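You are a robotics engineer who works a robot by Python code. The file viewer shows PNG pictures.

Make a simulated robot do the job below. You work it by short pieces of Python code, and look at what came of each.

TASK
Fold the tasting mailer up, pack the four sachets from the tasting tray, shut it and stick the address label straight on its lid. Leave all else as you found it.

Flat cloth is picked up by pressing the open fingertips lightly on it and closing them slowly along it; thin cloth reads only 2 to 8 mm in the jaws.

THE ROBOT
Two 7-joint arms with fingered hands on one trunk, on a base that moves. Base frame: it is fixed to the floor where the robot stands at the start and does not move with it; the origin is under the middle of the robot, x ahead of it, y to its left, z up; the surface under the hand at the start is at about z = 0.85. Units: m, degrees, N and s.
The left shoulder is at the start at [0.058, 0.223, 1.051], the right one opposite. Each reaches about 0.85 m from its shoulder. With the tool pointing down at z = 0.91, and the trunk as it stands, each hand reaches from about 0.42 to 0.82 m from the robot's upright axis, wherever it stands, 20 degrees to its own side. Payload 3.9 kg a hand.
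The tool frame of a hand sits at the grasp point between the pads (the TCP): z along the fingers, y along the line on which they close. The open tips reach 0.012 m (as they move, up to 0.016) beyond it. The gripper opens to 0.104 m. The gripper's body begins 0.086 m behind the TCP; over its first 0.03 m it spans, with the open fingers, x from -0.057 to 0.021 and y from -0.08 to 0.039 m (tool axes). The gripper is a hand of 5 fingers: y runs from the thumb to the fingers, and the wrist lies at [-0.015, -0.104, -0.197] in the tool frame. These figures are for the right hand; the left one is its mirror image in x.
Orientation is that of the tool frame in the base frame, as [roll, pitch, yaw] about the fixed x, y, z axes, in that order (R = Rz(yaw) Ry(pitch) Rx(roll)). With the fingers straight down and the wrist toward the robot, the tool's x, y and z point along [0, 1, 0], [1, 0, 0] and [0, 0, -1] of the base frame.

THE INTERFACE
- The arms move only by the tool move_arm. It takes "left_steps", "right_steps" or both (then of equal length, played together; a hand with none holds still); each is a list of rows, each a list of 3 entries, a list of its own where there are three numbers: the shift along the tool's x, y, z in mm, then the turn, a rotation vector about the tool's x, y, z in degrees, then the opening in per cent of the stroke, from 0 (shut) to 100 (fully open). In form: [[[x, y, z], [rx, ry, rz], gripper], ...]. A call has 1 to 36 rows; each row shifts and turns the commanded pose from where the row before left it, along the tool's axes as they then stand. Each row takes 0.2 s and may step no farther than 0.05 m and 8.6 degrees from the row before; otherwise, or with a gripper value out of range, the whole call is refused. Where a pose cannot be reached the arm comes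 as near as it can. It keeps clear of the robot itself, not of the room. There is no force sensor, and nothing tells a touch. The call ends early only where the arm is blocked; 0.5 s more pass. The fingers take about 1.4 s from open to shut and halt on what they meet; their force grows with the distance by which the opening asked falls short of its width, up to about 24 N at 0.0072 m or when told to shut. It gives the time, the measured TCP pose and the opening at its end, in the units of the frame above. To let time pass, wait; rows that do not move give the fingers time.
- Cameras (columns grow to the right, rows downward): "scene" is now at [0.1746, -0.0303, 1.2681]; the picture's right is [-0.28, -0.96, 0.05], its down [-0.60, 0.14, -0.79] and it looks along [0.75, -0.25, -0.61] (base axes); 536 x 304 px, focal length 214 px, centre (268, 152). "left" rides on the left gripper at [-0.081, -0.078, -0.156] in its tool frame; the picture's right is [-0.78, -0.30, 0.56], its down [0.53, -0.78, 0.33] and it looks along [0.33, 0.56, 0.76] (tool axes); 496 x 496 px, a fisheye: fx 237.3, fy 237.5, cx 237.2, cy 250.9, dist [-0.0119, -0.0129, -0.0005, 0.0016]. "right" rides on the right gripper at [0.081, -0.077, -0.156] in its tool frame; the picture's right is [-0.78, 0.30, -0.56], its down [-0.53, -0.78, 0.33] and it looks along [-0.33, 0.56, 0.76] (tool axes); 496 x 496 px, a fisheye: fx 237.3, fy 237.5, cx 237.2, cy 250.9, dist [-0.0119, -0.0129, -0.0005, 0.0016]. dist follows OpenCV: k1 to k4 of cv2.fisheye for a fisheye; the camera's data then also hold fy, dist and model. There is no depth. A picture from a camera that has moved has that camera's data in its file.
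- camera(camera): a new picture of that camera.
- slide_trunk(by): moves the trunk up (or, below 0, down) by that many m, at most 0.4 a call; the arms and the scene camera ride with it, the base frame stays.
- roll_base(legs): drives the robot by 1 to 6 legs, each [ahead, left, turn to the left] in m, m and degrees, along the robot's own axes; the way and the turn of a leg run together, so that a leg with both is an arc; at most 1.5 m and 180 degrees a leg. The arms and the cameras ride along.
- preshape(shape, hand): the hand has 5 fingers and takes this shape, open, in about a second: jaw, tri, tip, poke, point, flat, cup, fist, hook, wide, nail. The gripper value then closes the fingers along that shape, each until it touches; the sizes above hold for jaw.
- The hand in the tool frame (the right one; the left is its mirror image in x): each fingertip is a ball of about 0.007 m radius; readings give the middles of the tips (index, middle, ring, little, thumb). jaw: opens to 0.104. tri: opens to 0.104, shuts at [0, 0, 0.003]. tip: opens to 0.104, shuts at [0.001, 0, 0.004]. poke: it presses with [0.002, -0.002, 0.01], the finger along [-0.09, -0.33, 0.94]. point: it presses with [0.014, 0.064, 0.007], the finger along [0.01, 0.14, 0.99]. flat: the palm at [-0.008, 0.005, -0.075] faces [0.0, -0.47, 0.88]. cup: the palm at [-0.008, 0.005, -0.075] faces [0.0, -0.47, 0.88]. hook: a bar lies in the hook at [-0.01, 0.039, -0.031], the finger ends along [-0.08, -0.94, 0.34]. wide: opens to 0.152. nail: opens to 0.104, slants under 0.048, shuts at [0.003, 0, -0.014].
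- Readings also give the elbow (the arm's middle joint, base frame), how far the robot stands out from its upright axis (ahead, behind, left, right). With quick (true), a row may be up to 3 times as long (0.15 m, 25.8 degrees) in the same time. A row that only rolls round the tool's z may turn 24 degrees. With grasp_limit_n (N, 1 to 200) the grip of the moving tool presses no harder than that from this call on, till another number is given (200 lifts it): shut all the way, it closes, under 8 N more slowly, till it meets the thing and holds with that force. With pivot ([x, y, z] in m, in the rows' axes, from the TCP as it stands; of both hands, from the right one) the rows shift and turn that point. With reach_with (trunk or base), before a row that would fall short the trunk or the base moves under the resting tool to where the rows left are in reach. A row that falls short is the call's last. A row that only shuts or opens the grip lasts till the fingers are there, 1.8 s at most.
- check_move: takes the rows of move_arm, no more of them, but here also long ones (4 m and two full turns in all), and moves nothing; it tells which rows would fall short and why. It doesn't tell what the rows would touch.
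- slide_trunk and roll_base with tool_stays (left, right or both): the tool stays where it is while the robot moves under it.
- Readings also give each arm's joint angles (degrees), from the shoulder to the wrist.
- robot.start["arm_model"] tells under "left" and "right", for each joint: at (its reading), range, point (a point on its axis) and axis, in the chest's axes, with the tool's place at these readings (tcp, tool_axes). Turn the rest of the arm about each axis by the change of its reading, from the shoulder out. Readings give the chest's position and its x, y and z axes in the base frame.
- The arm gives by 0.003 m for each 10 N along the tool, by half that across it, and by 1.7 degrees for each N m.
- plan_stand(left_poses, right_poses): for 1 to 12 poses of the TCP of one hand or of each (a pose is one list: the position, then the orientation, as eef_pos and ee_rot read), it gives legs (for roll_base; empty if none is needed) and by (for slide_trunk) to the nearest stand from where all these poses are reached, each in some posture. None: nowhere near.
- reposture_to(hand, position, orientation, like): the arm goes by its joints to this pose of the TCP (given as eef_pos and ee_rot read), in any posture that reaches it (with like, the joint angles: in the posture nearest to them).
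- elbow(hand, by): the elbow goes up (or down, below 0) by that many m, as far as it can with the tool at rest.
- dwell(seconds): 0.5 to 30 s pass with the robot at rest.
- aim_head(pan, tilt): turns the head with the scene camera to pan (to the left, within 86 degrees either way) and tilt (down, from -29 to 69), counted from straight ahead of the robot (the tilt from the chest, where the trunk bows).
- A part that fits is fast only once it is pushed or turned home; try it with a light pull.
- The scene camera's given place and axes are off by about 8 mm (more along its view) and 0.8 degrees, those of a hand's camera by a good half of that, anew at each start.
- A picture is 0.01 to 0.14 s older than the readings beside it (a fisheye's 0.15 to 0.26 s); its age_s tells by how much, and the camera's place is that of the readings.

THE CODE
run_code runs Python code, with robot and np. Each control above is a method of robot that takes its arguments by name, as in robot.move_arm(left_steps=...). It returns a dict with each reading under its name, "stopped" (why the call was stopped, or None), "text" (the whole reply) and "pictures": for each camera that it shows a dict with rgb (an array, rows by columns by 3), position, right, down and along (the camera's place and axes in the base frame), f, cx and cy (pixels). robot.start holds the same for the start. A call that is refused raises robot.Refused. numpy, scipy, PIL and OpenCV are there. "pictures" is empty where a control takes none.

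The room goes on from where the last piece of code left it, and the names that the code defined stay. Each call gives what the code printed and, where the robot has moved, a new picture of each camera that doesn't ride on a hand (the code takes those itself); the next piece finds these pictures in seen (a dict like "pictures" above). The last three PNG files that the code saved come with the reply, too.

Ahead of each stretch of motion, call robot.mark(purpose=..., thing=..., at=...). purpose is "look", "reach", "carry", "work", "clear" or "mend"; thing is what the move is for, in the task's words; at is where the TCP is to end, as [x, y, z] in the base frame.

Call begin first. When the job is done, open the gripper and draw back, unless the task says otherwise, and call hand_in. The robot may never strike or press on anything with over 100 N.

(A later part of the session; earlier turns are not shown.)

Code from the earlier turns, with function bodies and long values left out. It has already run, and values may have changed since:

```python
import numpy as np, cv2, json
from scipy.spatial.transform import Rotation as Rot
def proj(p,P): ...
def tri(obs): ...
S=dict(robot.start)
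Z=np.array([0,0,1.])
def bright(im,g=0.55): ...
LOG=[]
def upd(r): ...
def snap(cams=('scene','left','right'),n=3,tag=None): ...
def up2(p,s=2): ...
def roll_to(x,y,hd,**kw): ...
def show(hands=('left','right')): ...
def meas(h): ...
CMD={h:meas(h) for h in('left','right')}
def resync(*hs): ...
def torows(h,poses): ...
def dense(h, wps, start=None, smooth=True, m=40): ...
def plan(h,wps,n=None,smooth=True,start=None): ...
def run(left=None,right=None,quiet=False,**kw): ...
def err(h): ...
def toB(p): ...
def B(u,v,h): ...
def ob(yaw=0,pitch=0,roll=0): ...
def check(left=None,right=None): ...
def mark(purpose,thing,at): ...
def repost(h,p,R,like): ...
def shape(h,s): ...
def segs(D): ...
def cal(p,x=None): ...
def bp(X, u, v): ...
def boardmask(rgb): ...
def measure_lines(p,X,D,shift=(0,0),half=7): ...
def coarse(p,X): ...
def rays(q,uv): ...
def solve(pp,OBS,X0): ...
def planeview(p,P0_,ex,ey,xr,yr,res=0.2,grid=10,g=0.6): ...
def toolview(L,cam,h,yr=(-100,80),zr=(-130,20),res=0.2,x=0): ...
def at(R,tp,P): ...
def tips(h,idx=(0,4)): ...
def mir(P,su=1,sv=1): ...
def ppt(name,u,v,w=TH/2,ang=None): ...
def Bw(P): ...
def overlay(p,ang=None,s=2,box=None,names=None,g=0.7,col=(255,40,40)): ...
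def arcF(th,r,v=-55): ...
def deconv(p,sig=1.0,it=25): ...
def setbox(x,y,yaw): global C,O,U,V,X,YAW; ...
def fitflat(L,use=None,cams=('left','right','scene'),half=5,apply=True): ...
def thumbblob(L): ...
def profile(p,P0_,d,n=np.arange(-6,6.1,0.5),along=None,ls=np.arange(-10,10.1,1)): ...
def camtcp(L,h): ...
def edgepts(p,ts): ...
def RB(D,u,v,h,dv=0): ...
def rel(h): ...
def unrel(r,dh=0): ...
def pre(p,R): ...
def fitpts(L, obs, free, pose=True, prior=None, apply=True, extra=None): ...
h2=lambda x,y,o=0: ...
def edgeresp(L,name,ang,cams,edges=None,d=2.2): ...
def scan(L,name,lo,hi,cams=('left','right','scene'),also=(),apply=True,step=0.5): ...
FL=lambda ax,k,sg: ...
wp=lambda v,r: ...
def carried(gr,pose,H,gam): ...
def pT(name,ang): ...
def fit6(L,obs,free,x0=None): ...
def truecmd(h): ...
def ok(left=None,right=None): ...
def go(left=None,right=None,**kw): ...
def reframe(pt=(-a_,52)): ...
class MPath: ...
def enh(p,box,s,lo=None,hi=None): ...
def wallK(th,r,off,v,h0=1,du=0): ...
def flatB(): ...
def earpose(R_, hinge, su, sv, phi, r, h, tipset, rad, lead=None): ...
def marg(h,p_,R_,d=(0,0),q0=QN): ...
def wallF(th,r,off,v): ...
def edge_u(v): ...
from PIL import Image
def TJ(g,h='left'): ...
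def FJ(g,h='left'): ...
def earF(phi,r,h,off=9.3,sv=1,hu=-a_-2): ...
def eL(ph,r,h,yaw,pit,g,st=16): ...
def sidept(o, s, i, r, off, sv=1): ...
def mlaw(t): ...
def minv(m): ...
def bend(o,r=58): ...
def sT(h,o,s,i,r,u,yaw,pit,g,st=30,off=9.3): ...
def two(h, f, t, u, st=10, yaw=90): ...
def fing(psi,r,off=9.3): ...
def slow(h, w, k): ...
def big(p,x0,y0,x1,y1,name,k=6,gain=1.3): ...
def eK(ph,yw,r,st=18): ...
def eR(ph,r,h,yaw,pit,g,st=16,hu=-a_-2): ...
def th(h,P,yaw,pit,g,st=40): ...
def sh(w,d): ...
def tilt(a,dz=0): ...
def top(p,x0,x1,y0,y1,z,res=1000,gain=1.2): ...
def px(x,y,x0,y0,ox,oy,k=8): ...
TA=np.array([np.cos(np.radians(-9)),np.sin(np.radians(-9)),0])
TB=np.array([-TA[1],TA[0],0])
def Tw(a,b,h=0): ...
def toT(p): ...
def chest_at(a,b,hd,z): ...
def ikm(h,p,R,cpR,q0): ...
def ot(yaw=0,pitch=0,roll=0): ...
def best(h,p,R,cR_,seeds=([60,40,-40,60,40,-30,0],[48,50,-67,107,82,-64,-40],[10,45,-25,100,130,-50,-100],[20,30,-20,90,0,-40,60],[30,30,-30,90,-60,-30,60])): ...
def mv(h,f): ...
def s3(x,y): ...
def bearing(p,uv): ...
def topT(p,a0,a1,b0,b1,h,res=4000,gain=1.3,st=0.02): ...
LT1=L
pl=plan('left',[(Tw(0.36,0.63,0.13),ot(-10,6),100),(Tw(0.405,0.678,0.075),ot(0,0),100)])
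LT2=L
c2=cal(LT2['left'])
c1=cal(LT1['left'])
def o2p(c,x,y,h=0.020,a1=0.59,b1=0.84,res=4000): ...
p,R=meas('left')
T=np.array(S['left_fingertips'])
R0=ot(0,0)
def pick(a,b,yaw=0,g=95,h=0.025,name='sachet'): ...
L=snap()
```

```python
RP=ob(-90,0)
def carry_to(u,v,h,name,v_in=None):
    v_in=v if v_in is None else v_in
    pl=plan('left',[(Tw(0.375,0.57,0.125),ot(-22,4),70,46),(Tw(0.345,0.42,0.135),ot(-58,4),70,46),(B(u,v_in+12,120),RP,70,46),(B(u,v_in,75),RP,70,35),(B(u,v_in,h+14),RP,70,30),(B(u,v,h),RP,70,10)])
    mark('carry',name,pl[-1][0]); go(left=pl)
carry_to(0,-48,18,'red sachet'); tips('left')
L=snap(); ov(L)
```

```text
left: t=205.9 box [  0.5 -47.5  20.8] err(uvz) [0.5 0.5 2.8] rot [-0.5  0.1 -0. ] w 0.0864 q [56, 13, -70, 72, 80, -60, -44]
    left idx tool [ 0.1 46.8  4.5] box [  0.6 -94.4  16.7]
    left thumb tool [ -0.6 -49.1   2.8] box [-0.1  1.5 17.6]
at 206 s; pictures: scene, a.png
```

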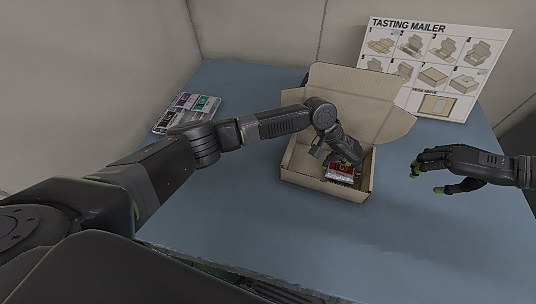

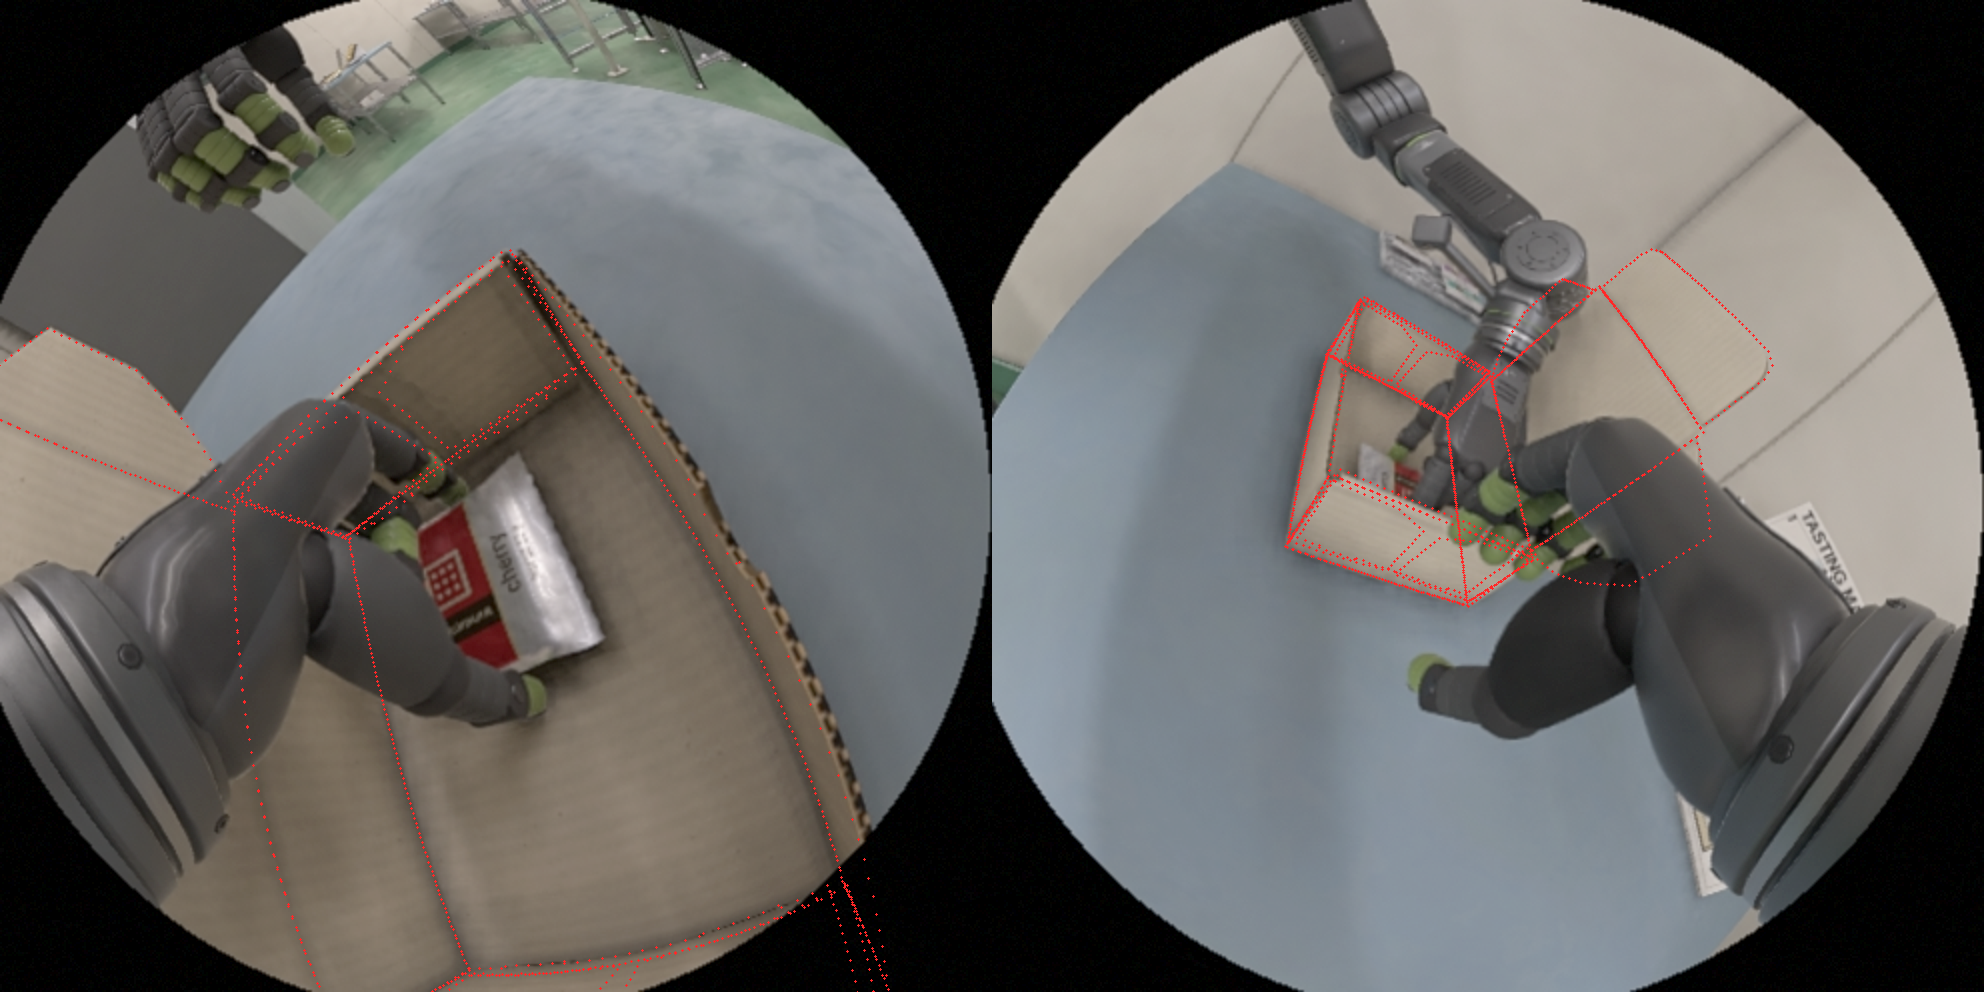

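```python
def release_and_return(a,b,name,g=91,hov=0.07):
    p,R=CMD['left']; q=toB(p)
    pl=slow('left',[(p+Z*0.003,R,g),(p+Z*0.003,R,g)],[2,1])
    pl+=plan('left',[(B(q[0],q[1],75),R,g,35),(B(q[0],q[1]+12,118),R,g,46)],start=pl[-1])
    mark('clear','sachet',pl[-1][0]); n1=len(pl)
    pl+=plan('left',[(Tw(0.345,0.42,0.135),ot(-58,4),95,46),(Tw(0.375+(a-0.405)*0.4,0.58+(b-0.68)*0.3,0.125),ot(-22,4),95,46),(Tw(a-0.003,b-0.004,hov),ot(0,0),95,46)],start=pl[-1])
    assert ok(left=pl)
    run(left=pl[:n1],quiet=True); mark('reach',name,Tw(a,b,0.024)); go(left=pl[n1:]); print(toT(S['left_elbow']).round(3),S['stands out'])
release_and_return(0.407,0.771,'dark sachet')
L=snap()
Image.fromarray(topT(L['left'],0.31,0.59,0.60,0.84,0.0225)).save('t.png'); ov(L)
```

```text
left: t=211.6 box [ 16.1 580.2  68.5] err(uvz) [ 1.1 -1.  -1.5] rot [-0.2 -0.  -0. ] w 0.0956 q [39, 76, -50, 76, 79, -40, 4]
[0.004 0.774 0.341] [0.542, 0.32, 0.633, 0.59]
at 212 s; pictures: scene, t.png, a.png
```

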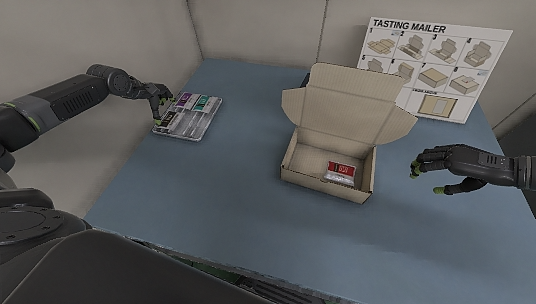

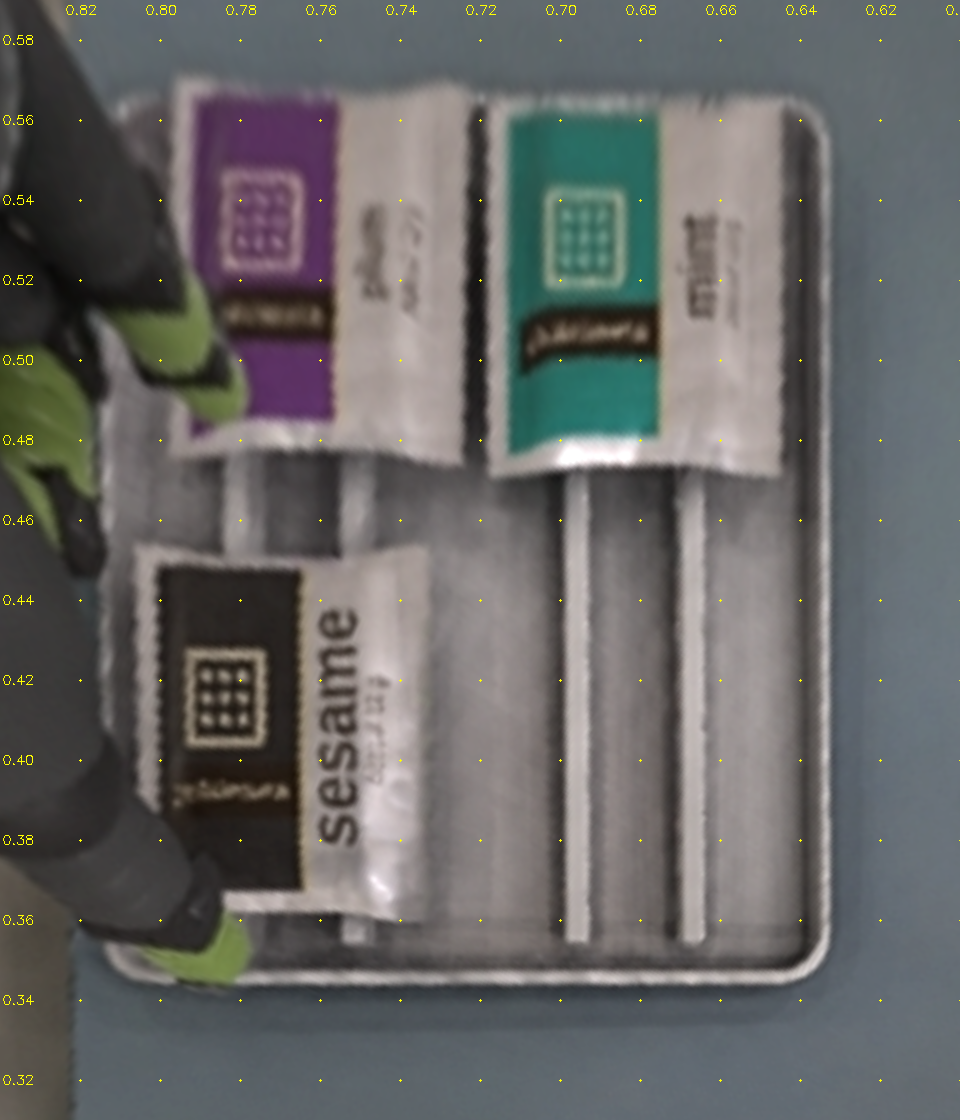

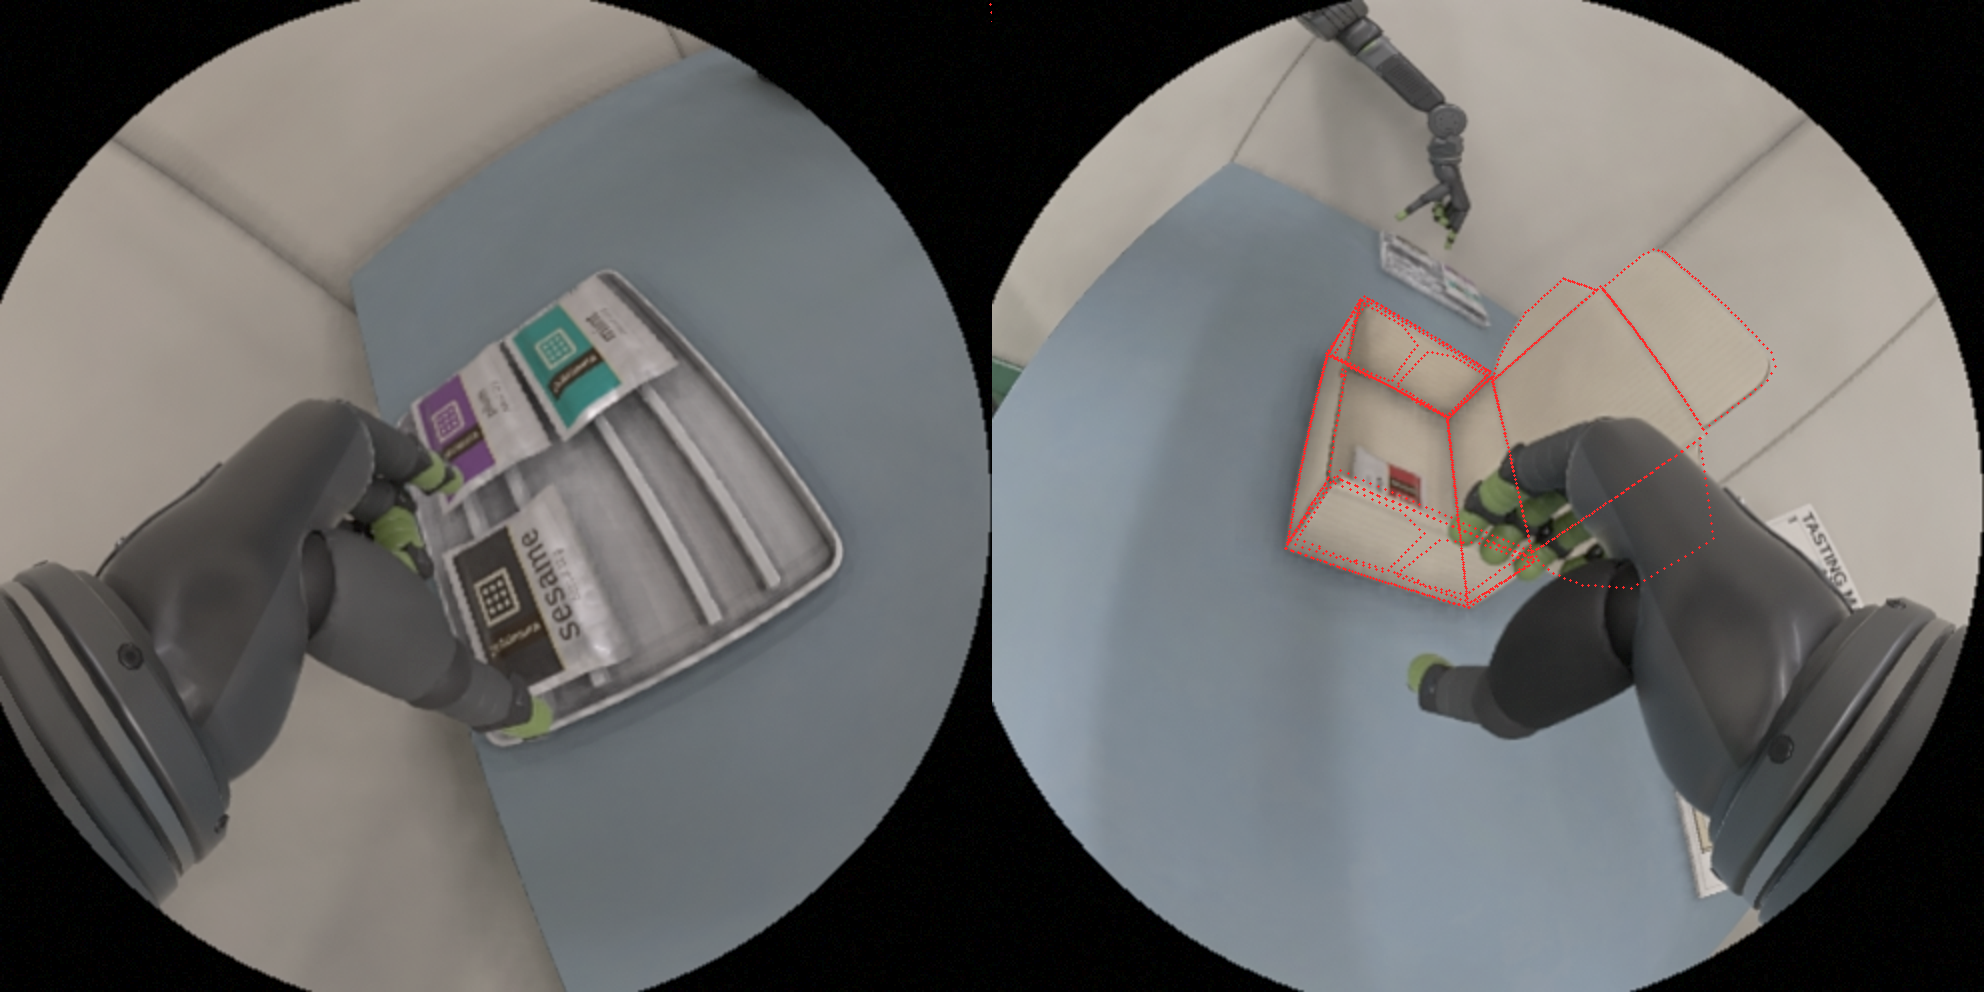

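```python
from scipy.optimize import least_squares
def tooldata(l,h='left'):
    s=l['S']; return np.array(s[h+'_eef_pos']),Rot.from_euler('xyz',s[h+'_ee_rot'],degrees=True).as_matrix()
# sachet model (tool-like axes at the pick: x=left, y=far, z=down), seam plane z=0
mod={'NR':(-36.5,-47,0),'FR':(-36.5,47,0),'logo':(12,6.5,-6.5),'bandN':(-4,-39,-3),'bandF':(-4,42,-3)}
obs={'lift':(LOG[-3],{'NR':(1062,752),'FR':(857,292),'logo':(668,598),'bandN':(848,800),'bandF':(707,408)},'b'),
     'place':(LOG[-2],{'NR':(604,638),'FR':(521,452),'logo':(446,574),'bandN':(515,663),'bandF':(468,503)},'a')}
for n,(l,o,kind) in obs.items():
    c=cal(l['left']); p,R=tooldata(l)
    uv=np.array([px(*o[k],90,170,0,0,5) if kind=='b' else h2(*o[k],0) for k in mod]); M=np.array(list(mod.values()),float)
    f=lambda x:(np.array(proj(c,p+((M@Rot.from_rotvec(x[3:]).as_matrix().T+x[:3])/1000)@R.T))[:,:2]-uv).ravel()
    r=least_squares(f,[0,0,5,0,0,0]); print(n,r.x[:3].round(1),np.degrees(r.x[3:]).round(1),np.abs(r.fun).max().round(1))
```

```text
lift [ 4.1  2.6 11. ] [ 6.8  2.9 -1.8] 1.0
place [-0.9 -0.7  5. ] [10.6 -1.5 -2.2] 2.1
at 212 s; pictures: none, as the robot has not moved
```

```python
def pick(a,b,name,pitch=0,h1=0.0255,h2_=0.0225,g=95,f=6):
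    R=ot(0,pitch); P=Tw(a,b,0)
    mark('reach',name,P+Z*h2_)
    go(left=slow('left',[(P+Z*0.038,R,g),(P+Z*h1,R,g),(P+Z*h2_,R,88)],[2,2,2]))
    go(left=slow('left',[(P+Z*h2_,R,70)],[1]),grasp_limit_n=f); tips('left')
    mark('carry',name,B(0,0,25))
    go(left=slow('left',[(P+Z*0.040-TA*0.001,R,70),(P+Z*0.075-TA*0.008-TB*0.004,R,70)],[2,2])); tips('left')
pick(0.408,0.7695,'dark sachet')
L=snap(); big(L['left'],90,170,330,410,'b.png',k=5,gain=1.4)
```

```text
left: t=213.3 box [ 19.7 584.4  23.7] err(uvz) [1.  0.3 1.2] rot [-0.2  0.1 -0. ] w 0.0911 q [38, 71, -54, 69, 81, -35, 0]
left: t=214.2 box [ 19.3 582.5  22.6] err(uvz) [ 0.6 -1.6  0.1] rot [-0.2 -0.  -0. ] w 0.0873 q [38, 71, -54, 69, 81, -35, 0]
    left idx tool [ 0.2 49.2  4.2] box [ 68.2 587.5  18.4]
    left thumb tool [  0.2 -50.6   3.4] box [-31.1 577.8  19.2]
left: t=215.5 box [ 12.  580.5  74.4] err(uvz) [ 0.9  1.2 -0.6] rot [-0.2 -0.1  0. ] w 0.0858 q [40, 77, -52, 77, 80, -39, 5]
    left idx tool [ 1.  47.8  5. ] box [ 59.5 586.1  69.5]
    left thumb tool [ -0.5 -47.8   3.8] box [-35.5 575.3  70.5]
at 216 s; pictures: scene, b.png
```

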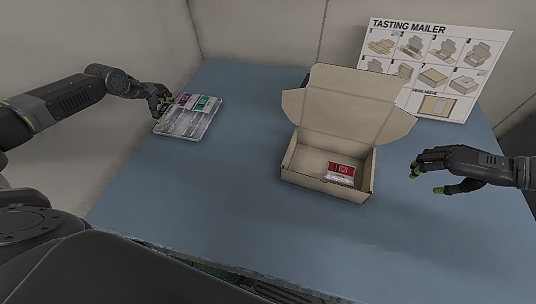

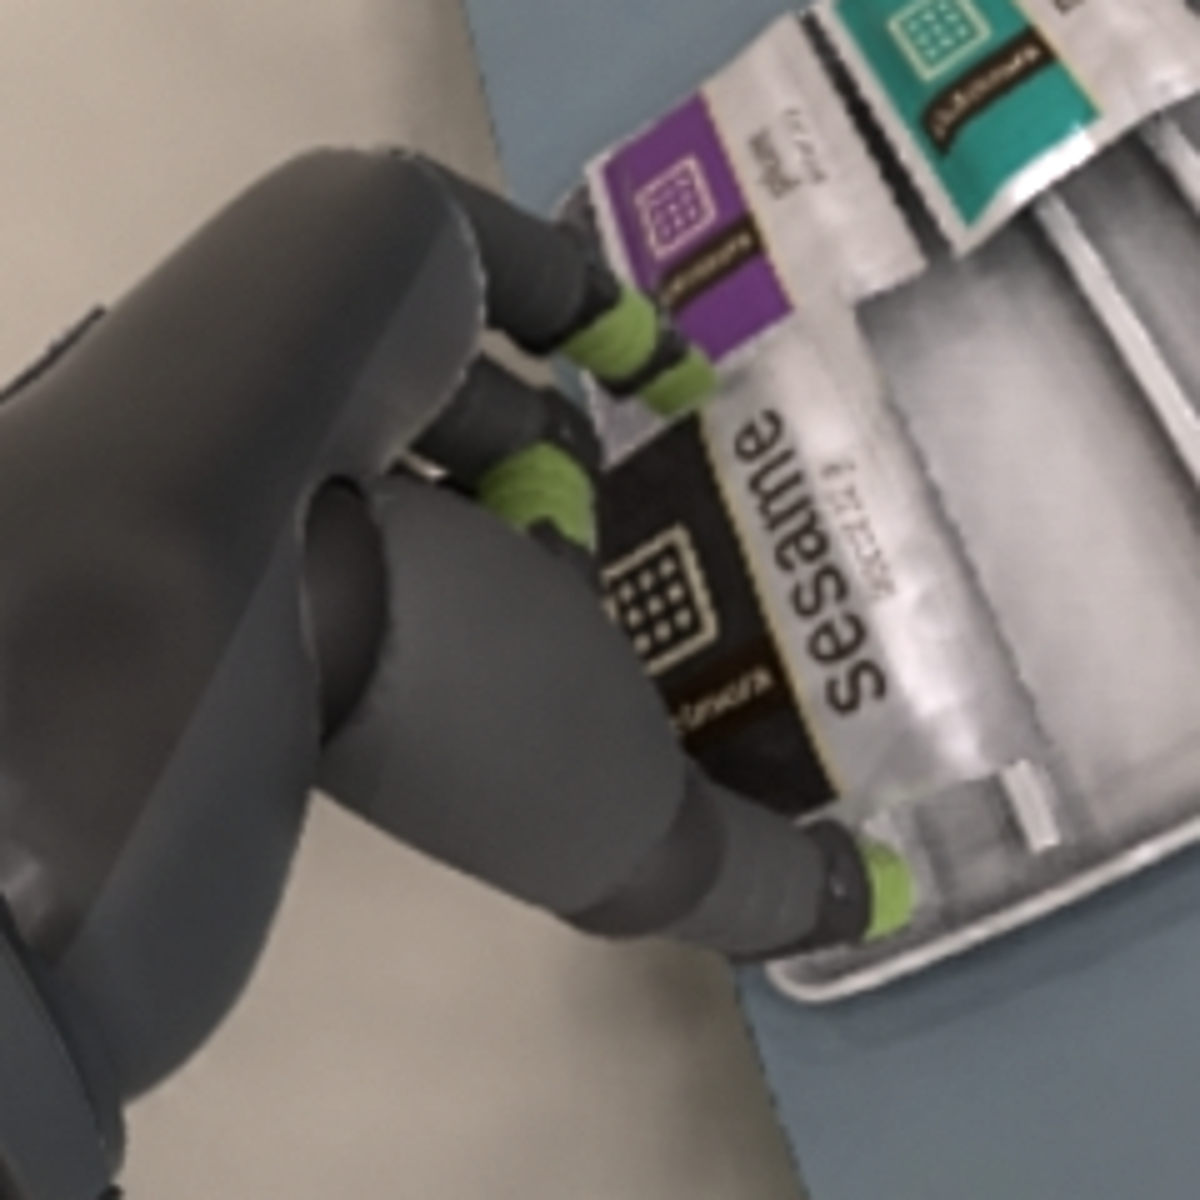

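```python
def carry_to(u,v,h,name,v_in=None):
    v_in=v if v_in is None else v_in
    q=toT(CMD['left'][0])
    pl=plan('left',[(Tw(0.375+(q[0]-0.40)*0.4,0.58+(q[1]-0.68)*0.3,0.125),ot(-22,4),70,46),(Tw(0.345,0.42,0.135),ot(-58,4),70,46),(B(u,v_in+10,120),RP,70,46),(B(u,v_in,75),RP,70,35),(B(u,v_in,h+14),RP,70,30),(B(u,v,h),RP,70,10)])
    mark('carry',name,pl[-1][0]); go(left=pl)
carry_to(0,49,21,'dark sachet',v_in=51); tips('left')
L=snap(); La=L
release_and_return(0.518,0.681,'green sachet',g=90)
L=snap()
Image.fromarray(topT(L['left'],0.31,0.59,0.60,0.84,0.0225)).save('t.png'); ov(La)
Image.fromarray(np.clip(L['scene']['rgb'][100:220,260:400]*1.3,0,255).astype(np.uint8)).resize((1120,960),Image.LANCZOS).save('s.png')
```

```text
left: t=220.1 box [ 1.5 49.4 20.3] err(uvz) [ 1.5  0.4 -0.7] rot [0.1 0.1 0.3] w 0.0857 q [54, 26, -67, 80, 85, -63, -49]
    left idx tool [ 0.5 45.8  4.2] box [ 2.2  3.7 16. ]
    left thumb tool [ -0.1 -46.6   4.2] box [ 1.2 96.1 16.2]
left: t=225.7 box [137.  502.2  67.5] err(uvz) [ 2.8 -0.2 -2.5] rot [-0.2 -0.  -0.2] w 0.0968 q [55, 52, -52, 58, 64, -50, 6]
[0.111 0.701 0.292] [0.665, 0.321, 0.555, 0.591]
at 226 s; pictures: scene, t.png, a.png, s.png
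```

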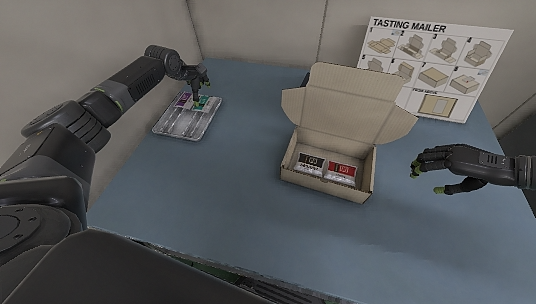

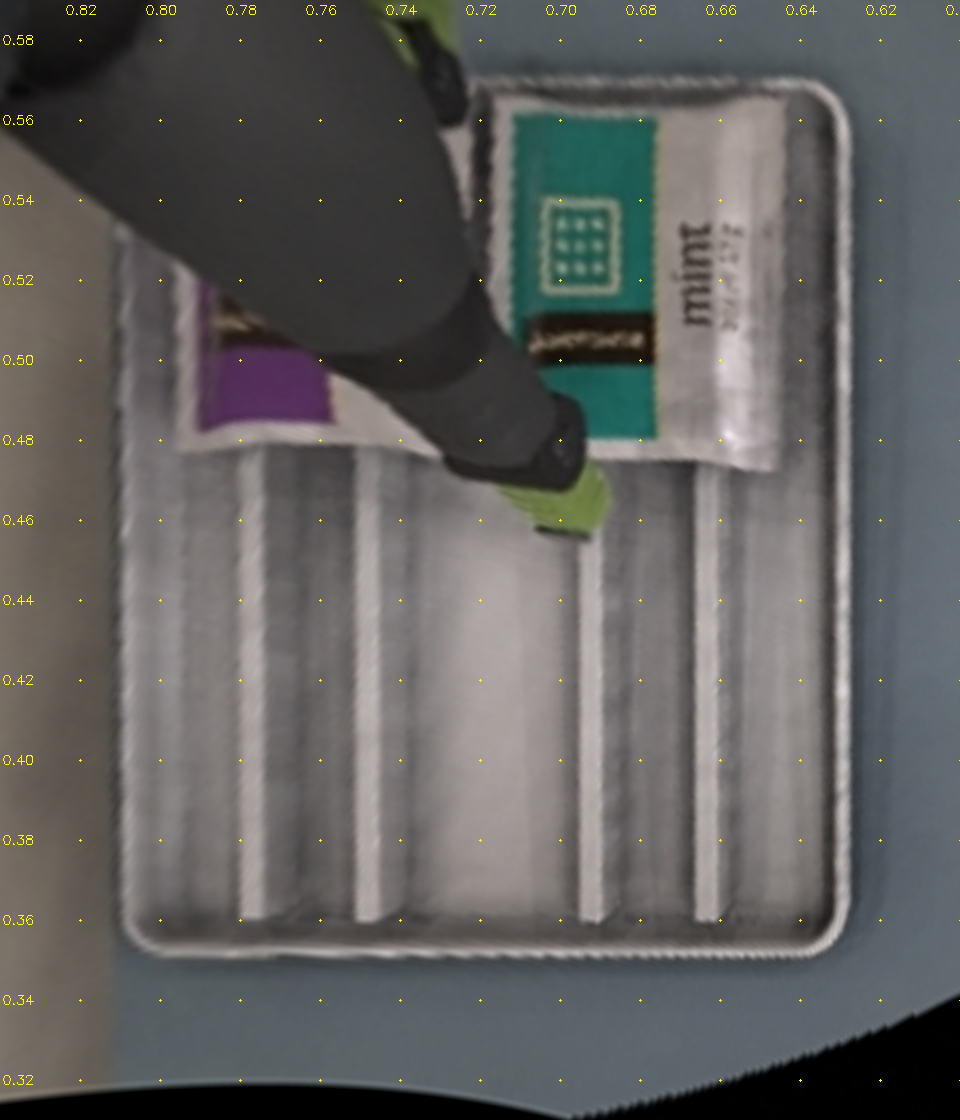

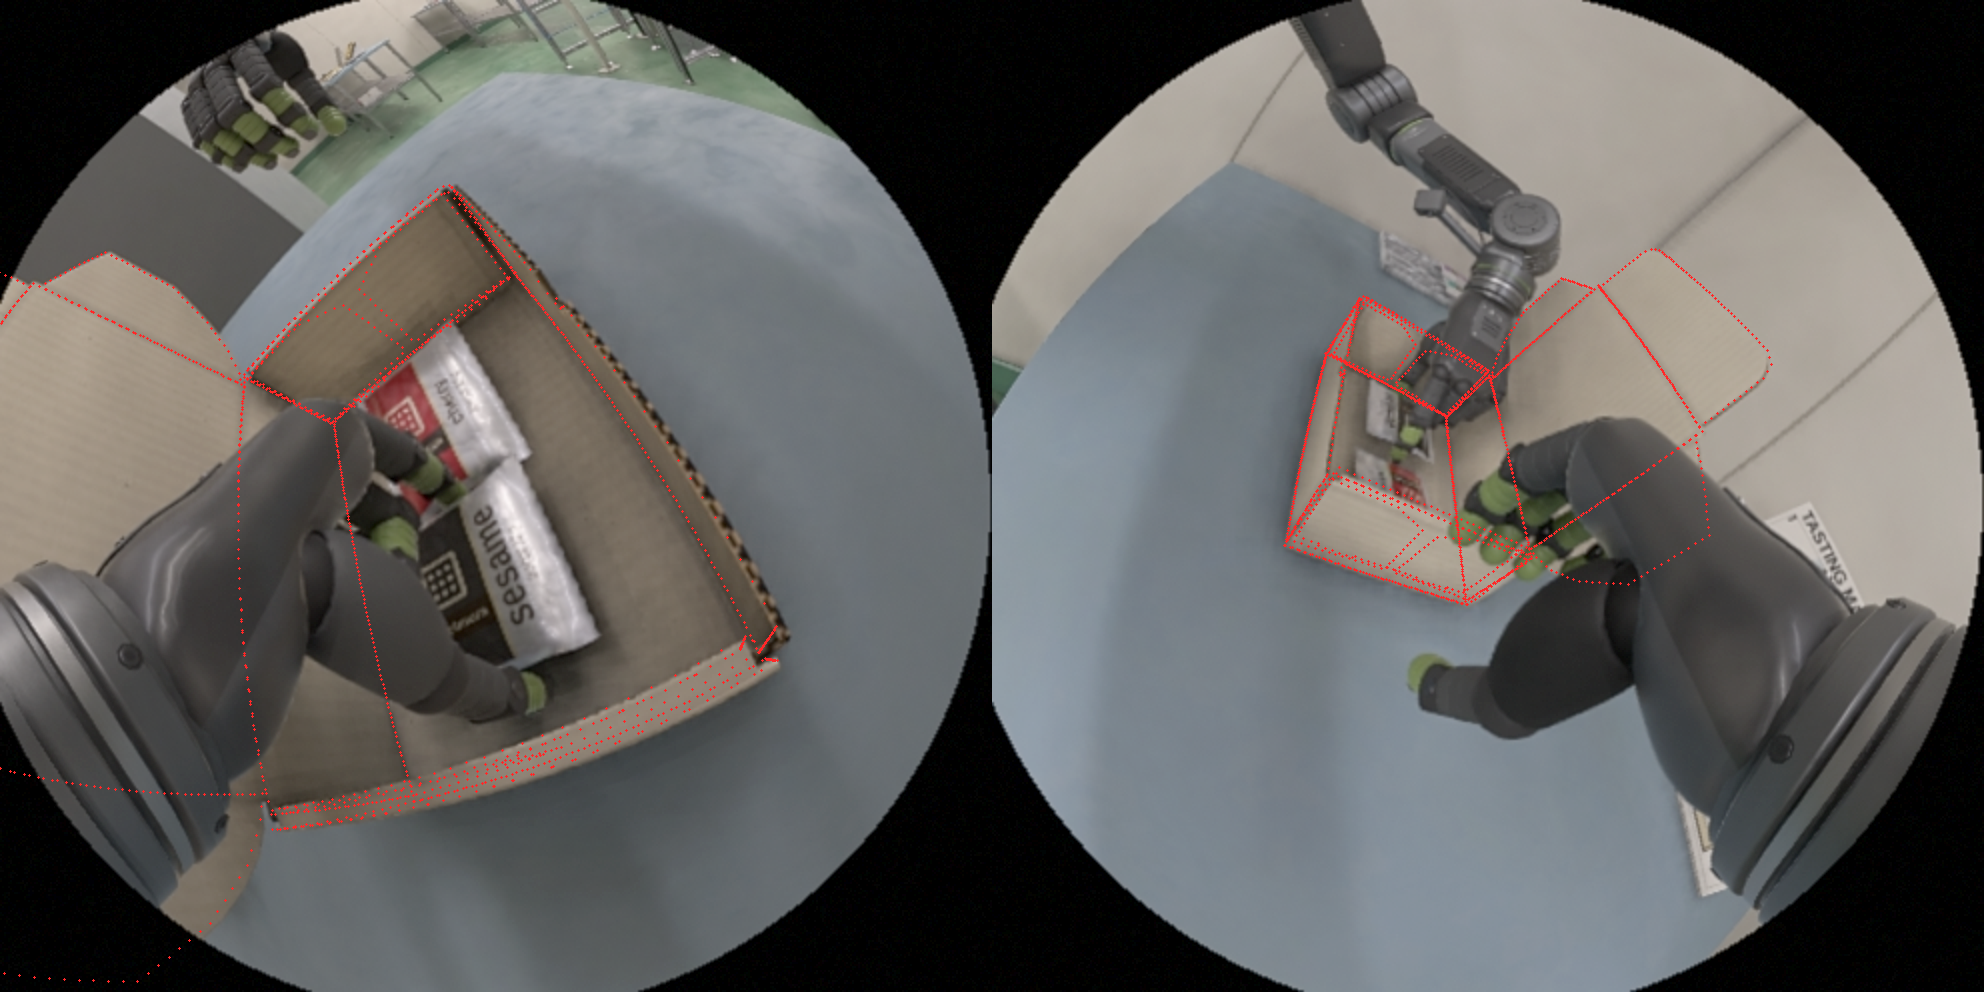

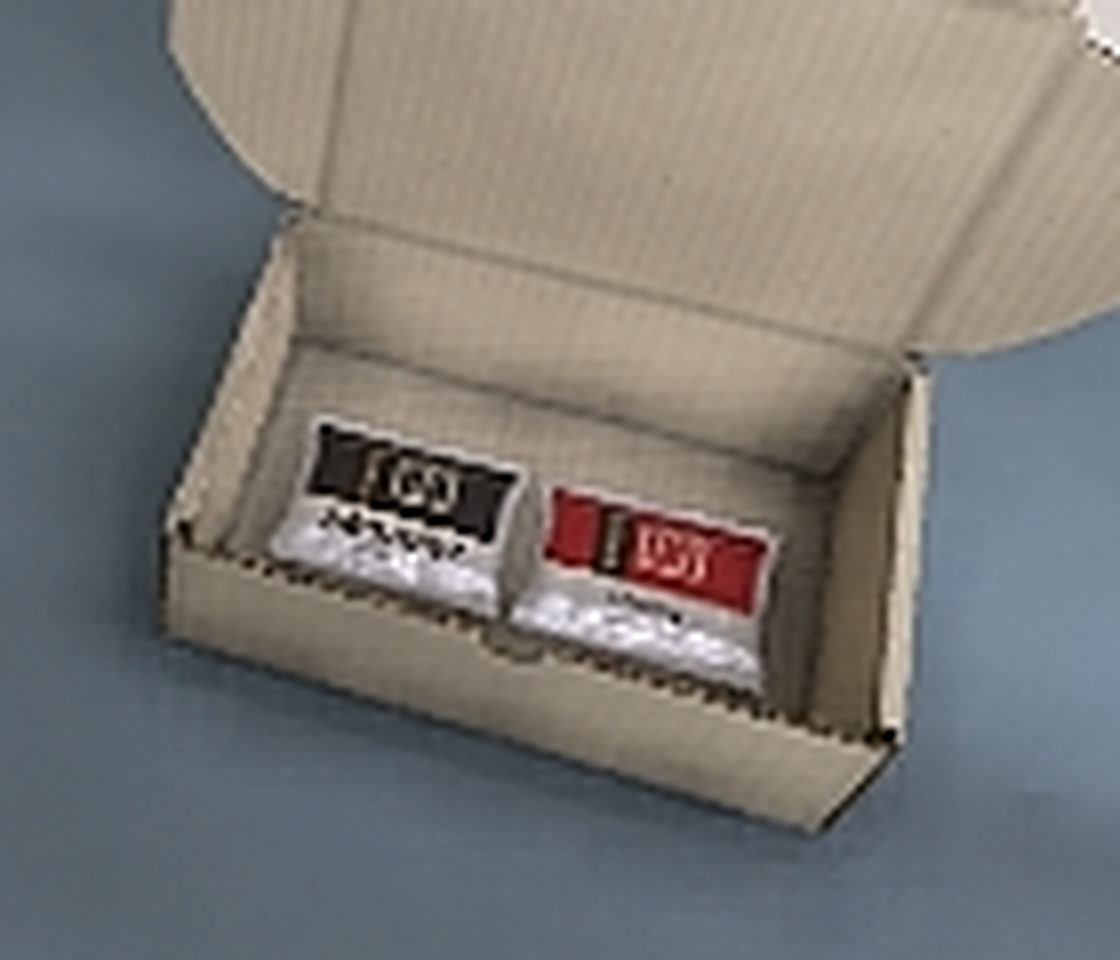

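```python
pick(0.5168,0.6808,'green sachet',pitch=2,h1=0.028,h2_=0.026,f=5)
L=snap(); big(L['left'],90,170,330,410,'b.png',k=5,gain=1.4)
```

```text
left: t=228.6 box [137.3 506.9  27. ] err(uvz) [1.7 0.5 1. ] rot [ 0.  -0.2  0.1] w 0.0937 q [52, 51, -54, 54, 65, -41, 5]
left: t=229.4 box [136.9 507.   26.9] err(uvz) [1.3 0.6 0.9] rot [ 0.  -0.2  0.2] w 0.0928 q [52, 51, -54, 54, 65, -41, 5]
    left idx tool [ 0.  47.3  6.3] box [184.1 511.7  22.4]
    left thumb tool [  0.  -49.9   4. ] box [ 87.4 502.   21. ]
left: t=230.7 box [128.8 502.7  74.2] err(uvz) [ 0.7  1.  -0.8] rot [ 0.1 -0.1  0.2] w 0.0808 q [54, 56, -53, 64, 63, -48, 11]
    left idx tool [-0.4 41.6  4.2] box [170.4 506.5  71.5]
    left thumb tool [  0.7 -47.1   4. ] box [ 82.  498.7  68.5]
at 231 s; pictures: scene, b.png
```

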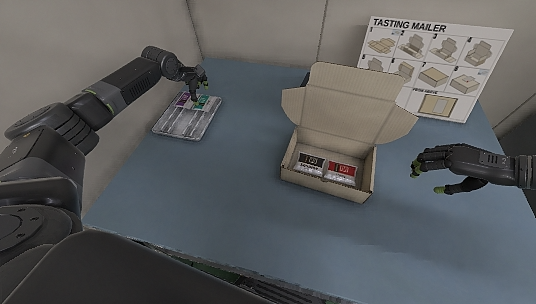

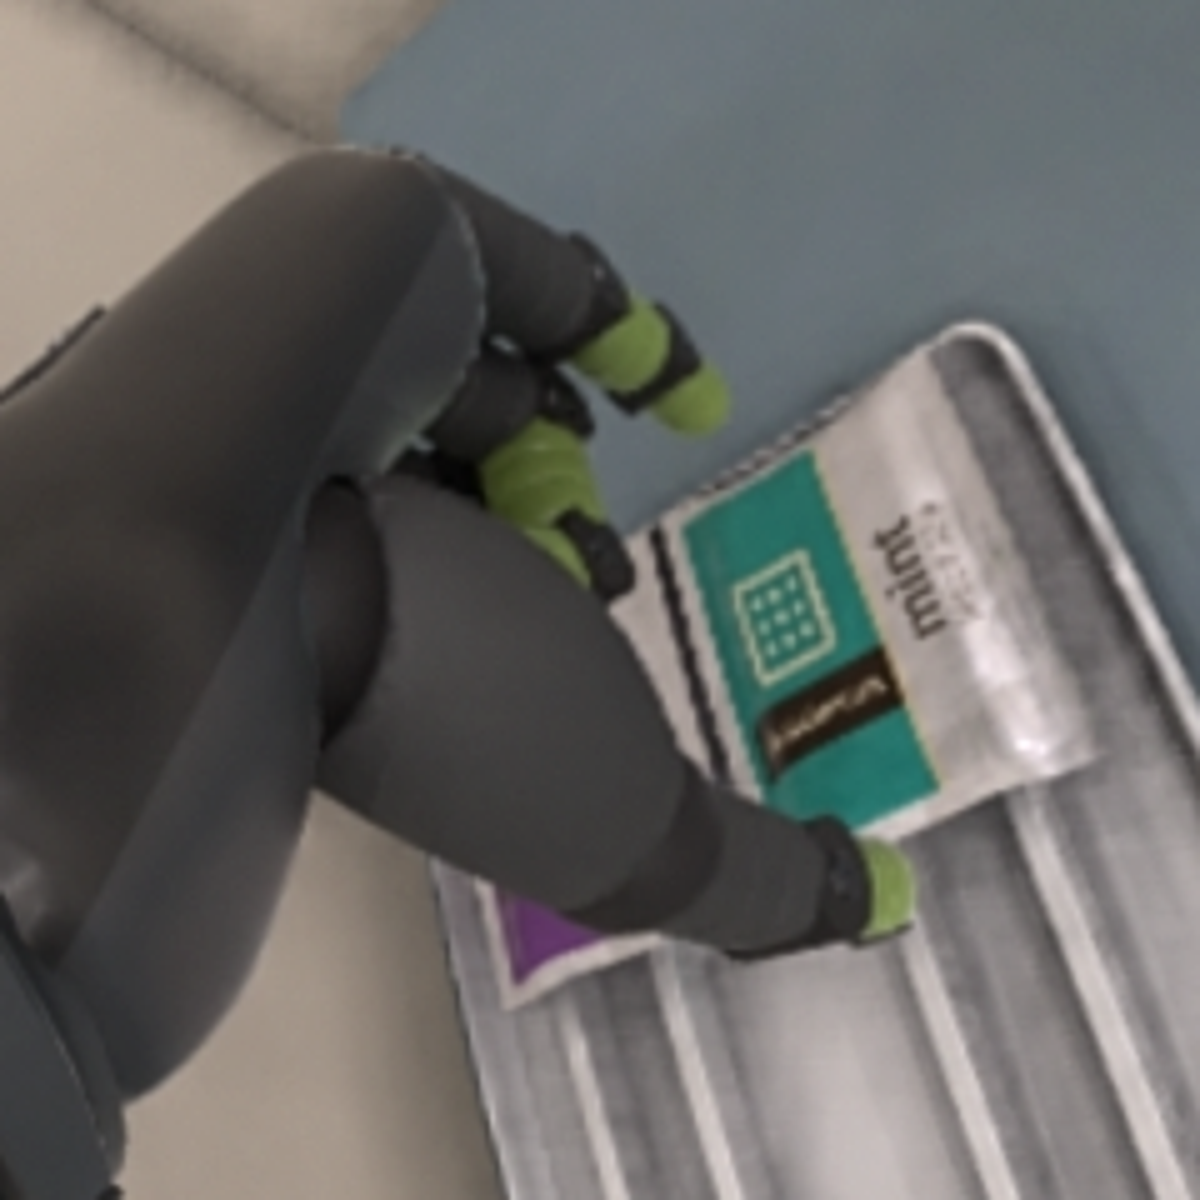

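```python
Image.fromarray(np.hstack([topT(L['left'],0.42,0.60,0.61,0.83,0.0225),topT(LOG[-2]['left'],0.42,0.60,0.61,0.83,0.0225)])).save('t.png')
```

```text
at 231 s; pictures: t.png
```

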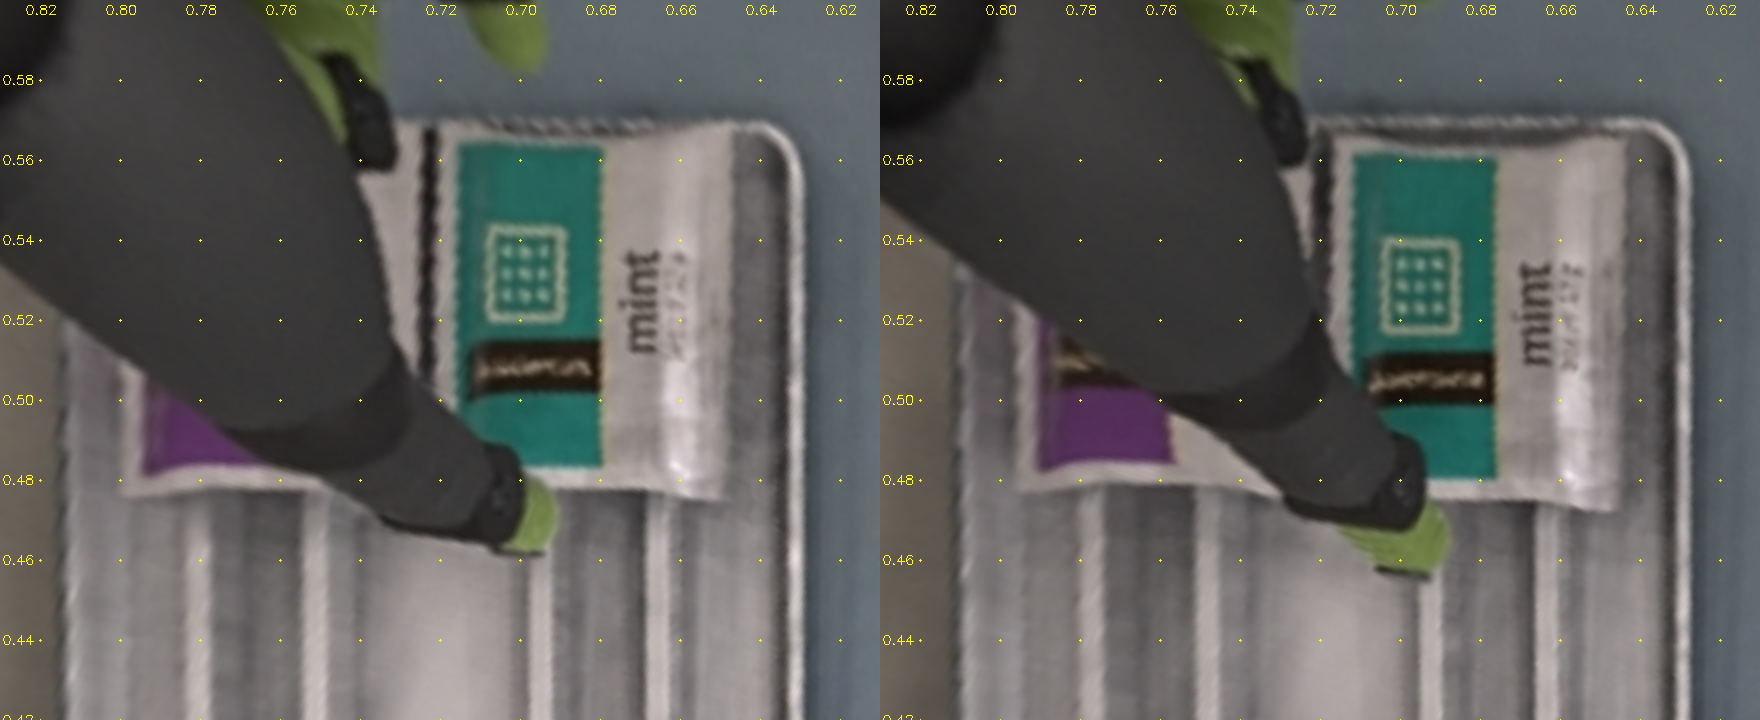

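```python
def hookpick(a,b,name,purpose='reach',f=6):
    # a: the sachet's centre
    R=ot(0,0)
    mark(purpose,name,Tw(a-0.026,b,0.021))
    pl=slow('left',[(Tw(a-0.001,b,0.042),R,100),(Tw(a-0.001,b,0.0262),R,100),(Tw(a-0.016,b,0.0255),R,100),(Tw(a-0.026,b,0.021),R,97),(Tw(a-0.026,b,0.021),R,90)],[3,2,2,2,1])
    go(left=pl); tips('left')
    go(left=slow('left',[(Tw(a-0.026,b,0.021),R,70),(Tw(a-0.026,b,0.021),R,70)],[1,2]),grasp_limit_n=f); tips('left')
    mark('carry',name,B(0,0,35))
    go(left=slow('left',[(Tw(a-0.028,b,0.038),R,70),(Tw(a-0.036,b-0.004,0.072),R,70)],[2,2])); tips('left')
hookpick(0.5225,0.682,'green sachet','mend')
L=snap(); big(L['left'],90,170,330,410,'b.png',k=5,gain=1.4)
```

```text
left: t=233.4 box [116.3 506.1  20.6] err(uvz) [ 1.   0.4 -0.4] rot [-0.1 -0.   0.1] w 0.0937 q [49, 54, -53, 59, 64, -44, 8]
    left idx tool [ 0.  54.   3.6] box [170.1 511.4  17. ]
    left thumb tool [ -0.5 -55.8   3.3] box [ 60.9 500.   17.3]
left: t=234.5 box [116.4 505.9  20.4] err(uvz) [ 1.1  0.3 -0.6] rot [-0.1 -0.  -0. ] w 0.0909 q [49, 54, -53, 59, 64, -44, 8]
    left idx tool [ 0.4 51.1  4.3] box [167.2 511.2  16.1]
    left thumb tool [  0.7 -50.7   4.6] box [ 65.9 501.6  15.8]
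left: t=235.8 box [104.5 500.3  71.4] err(uvz) [-1.2 -0.4 -0.6] rot [ 0.  -0.   0.1] w 0.0895 q [52, 59, -54, 69, 64, -49, 13]
    left idx tool [ 0.4 47.5  5.1] box [151.7 505.4  66.3]
    left thumb tool [  0.4 -48.5   4.1] box [ 56.2 495.9  67.3]
at 236 s; pictures: scene, b.png
```

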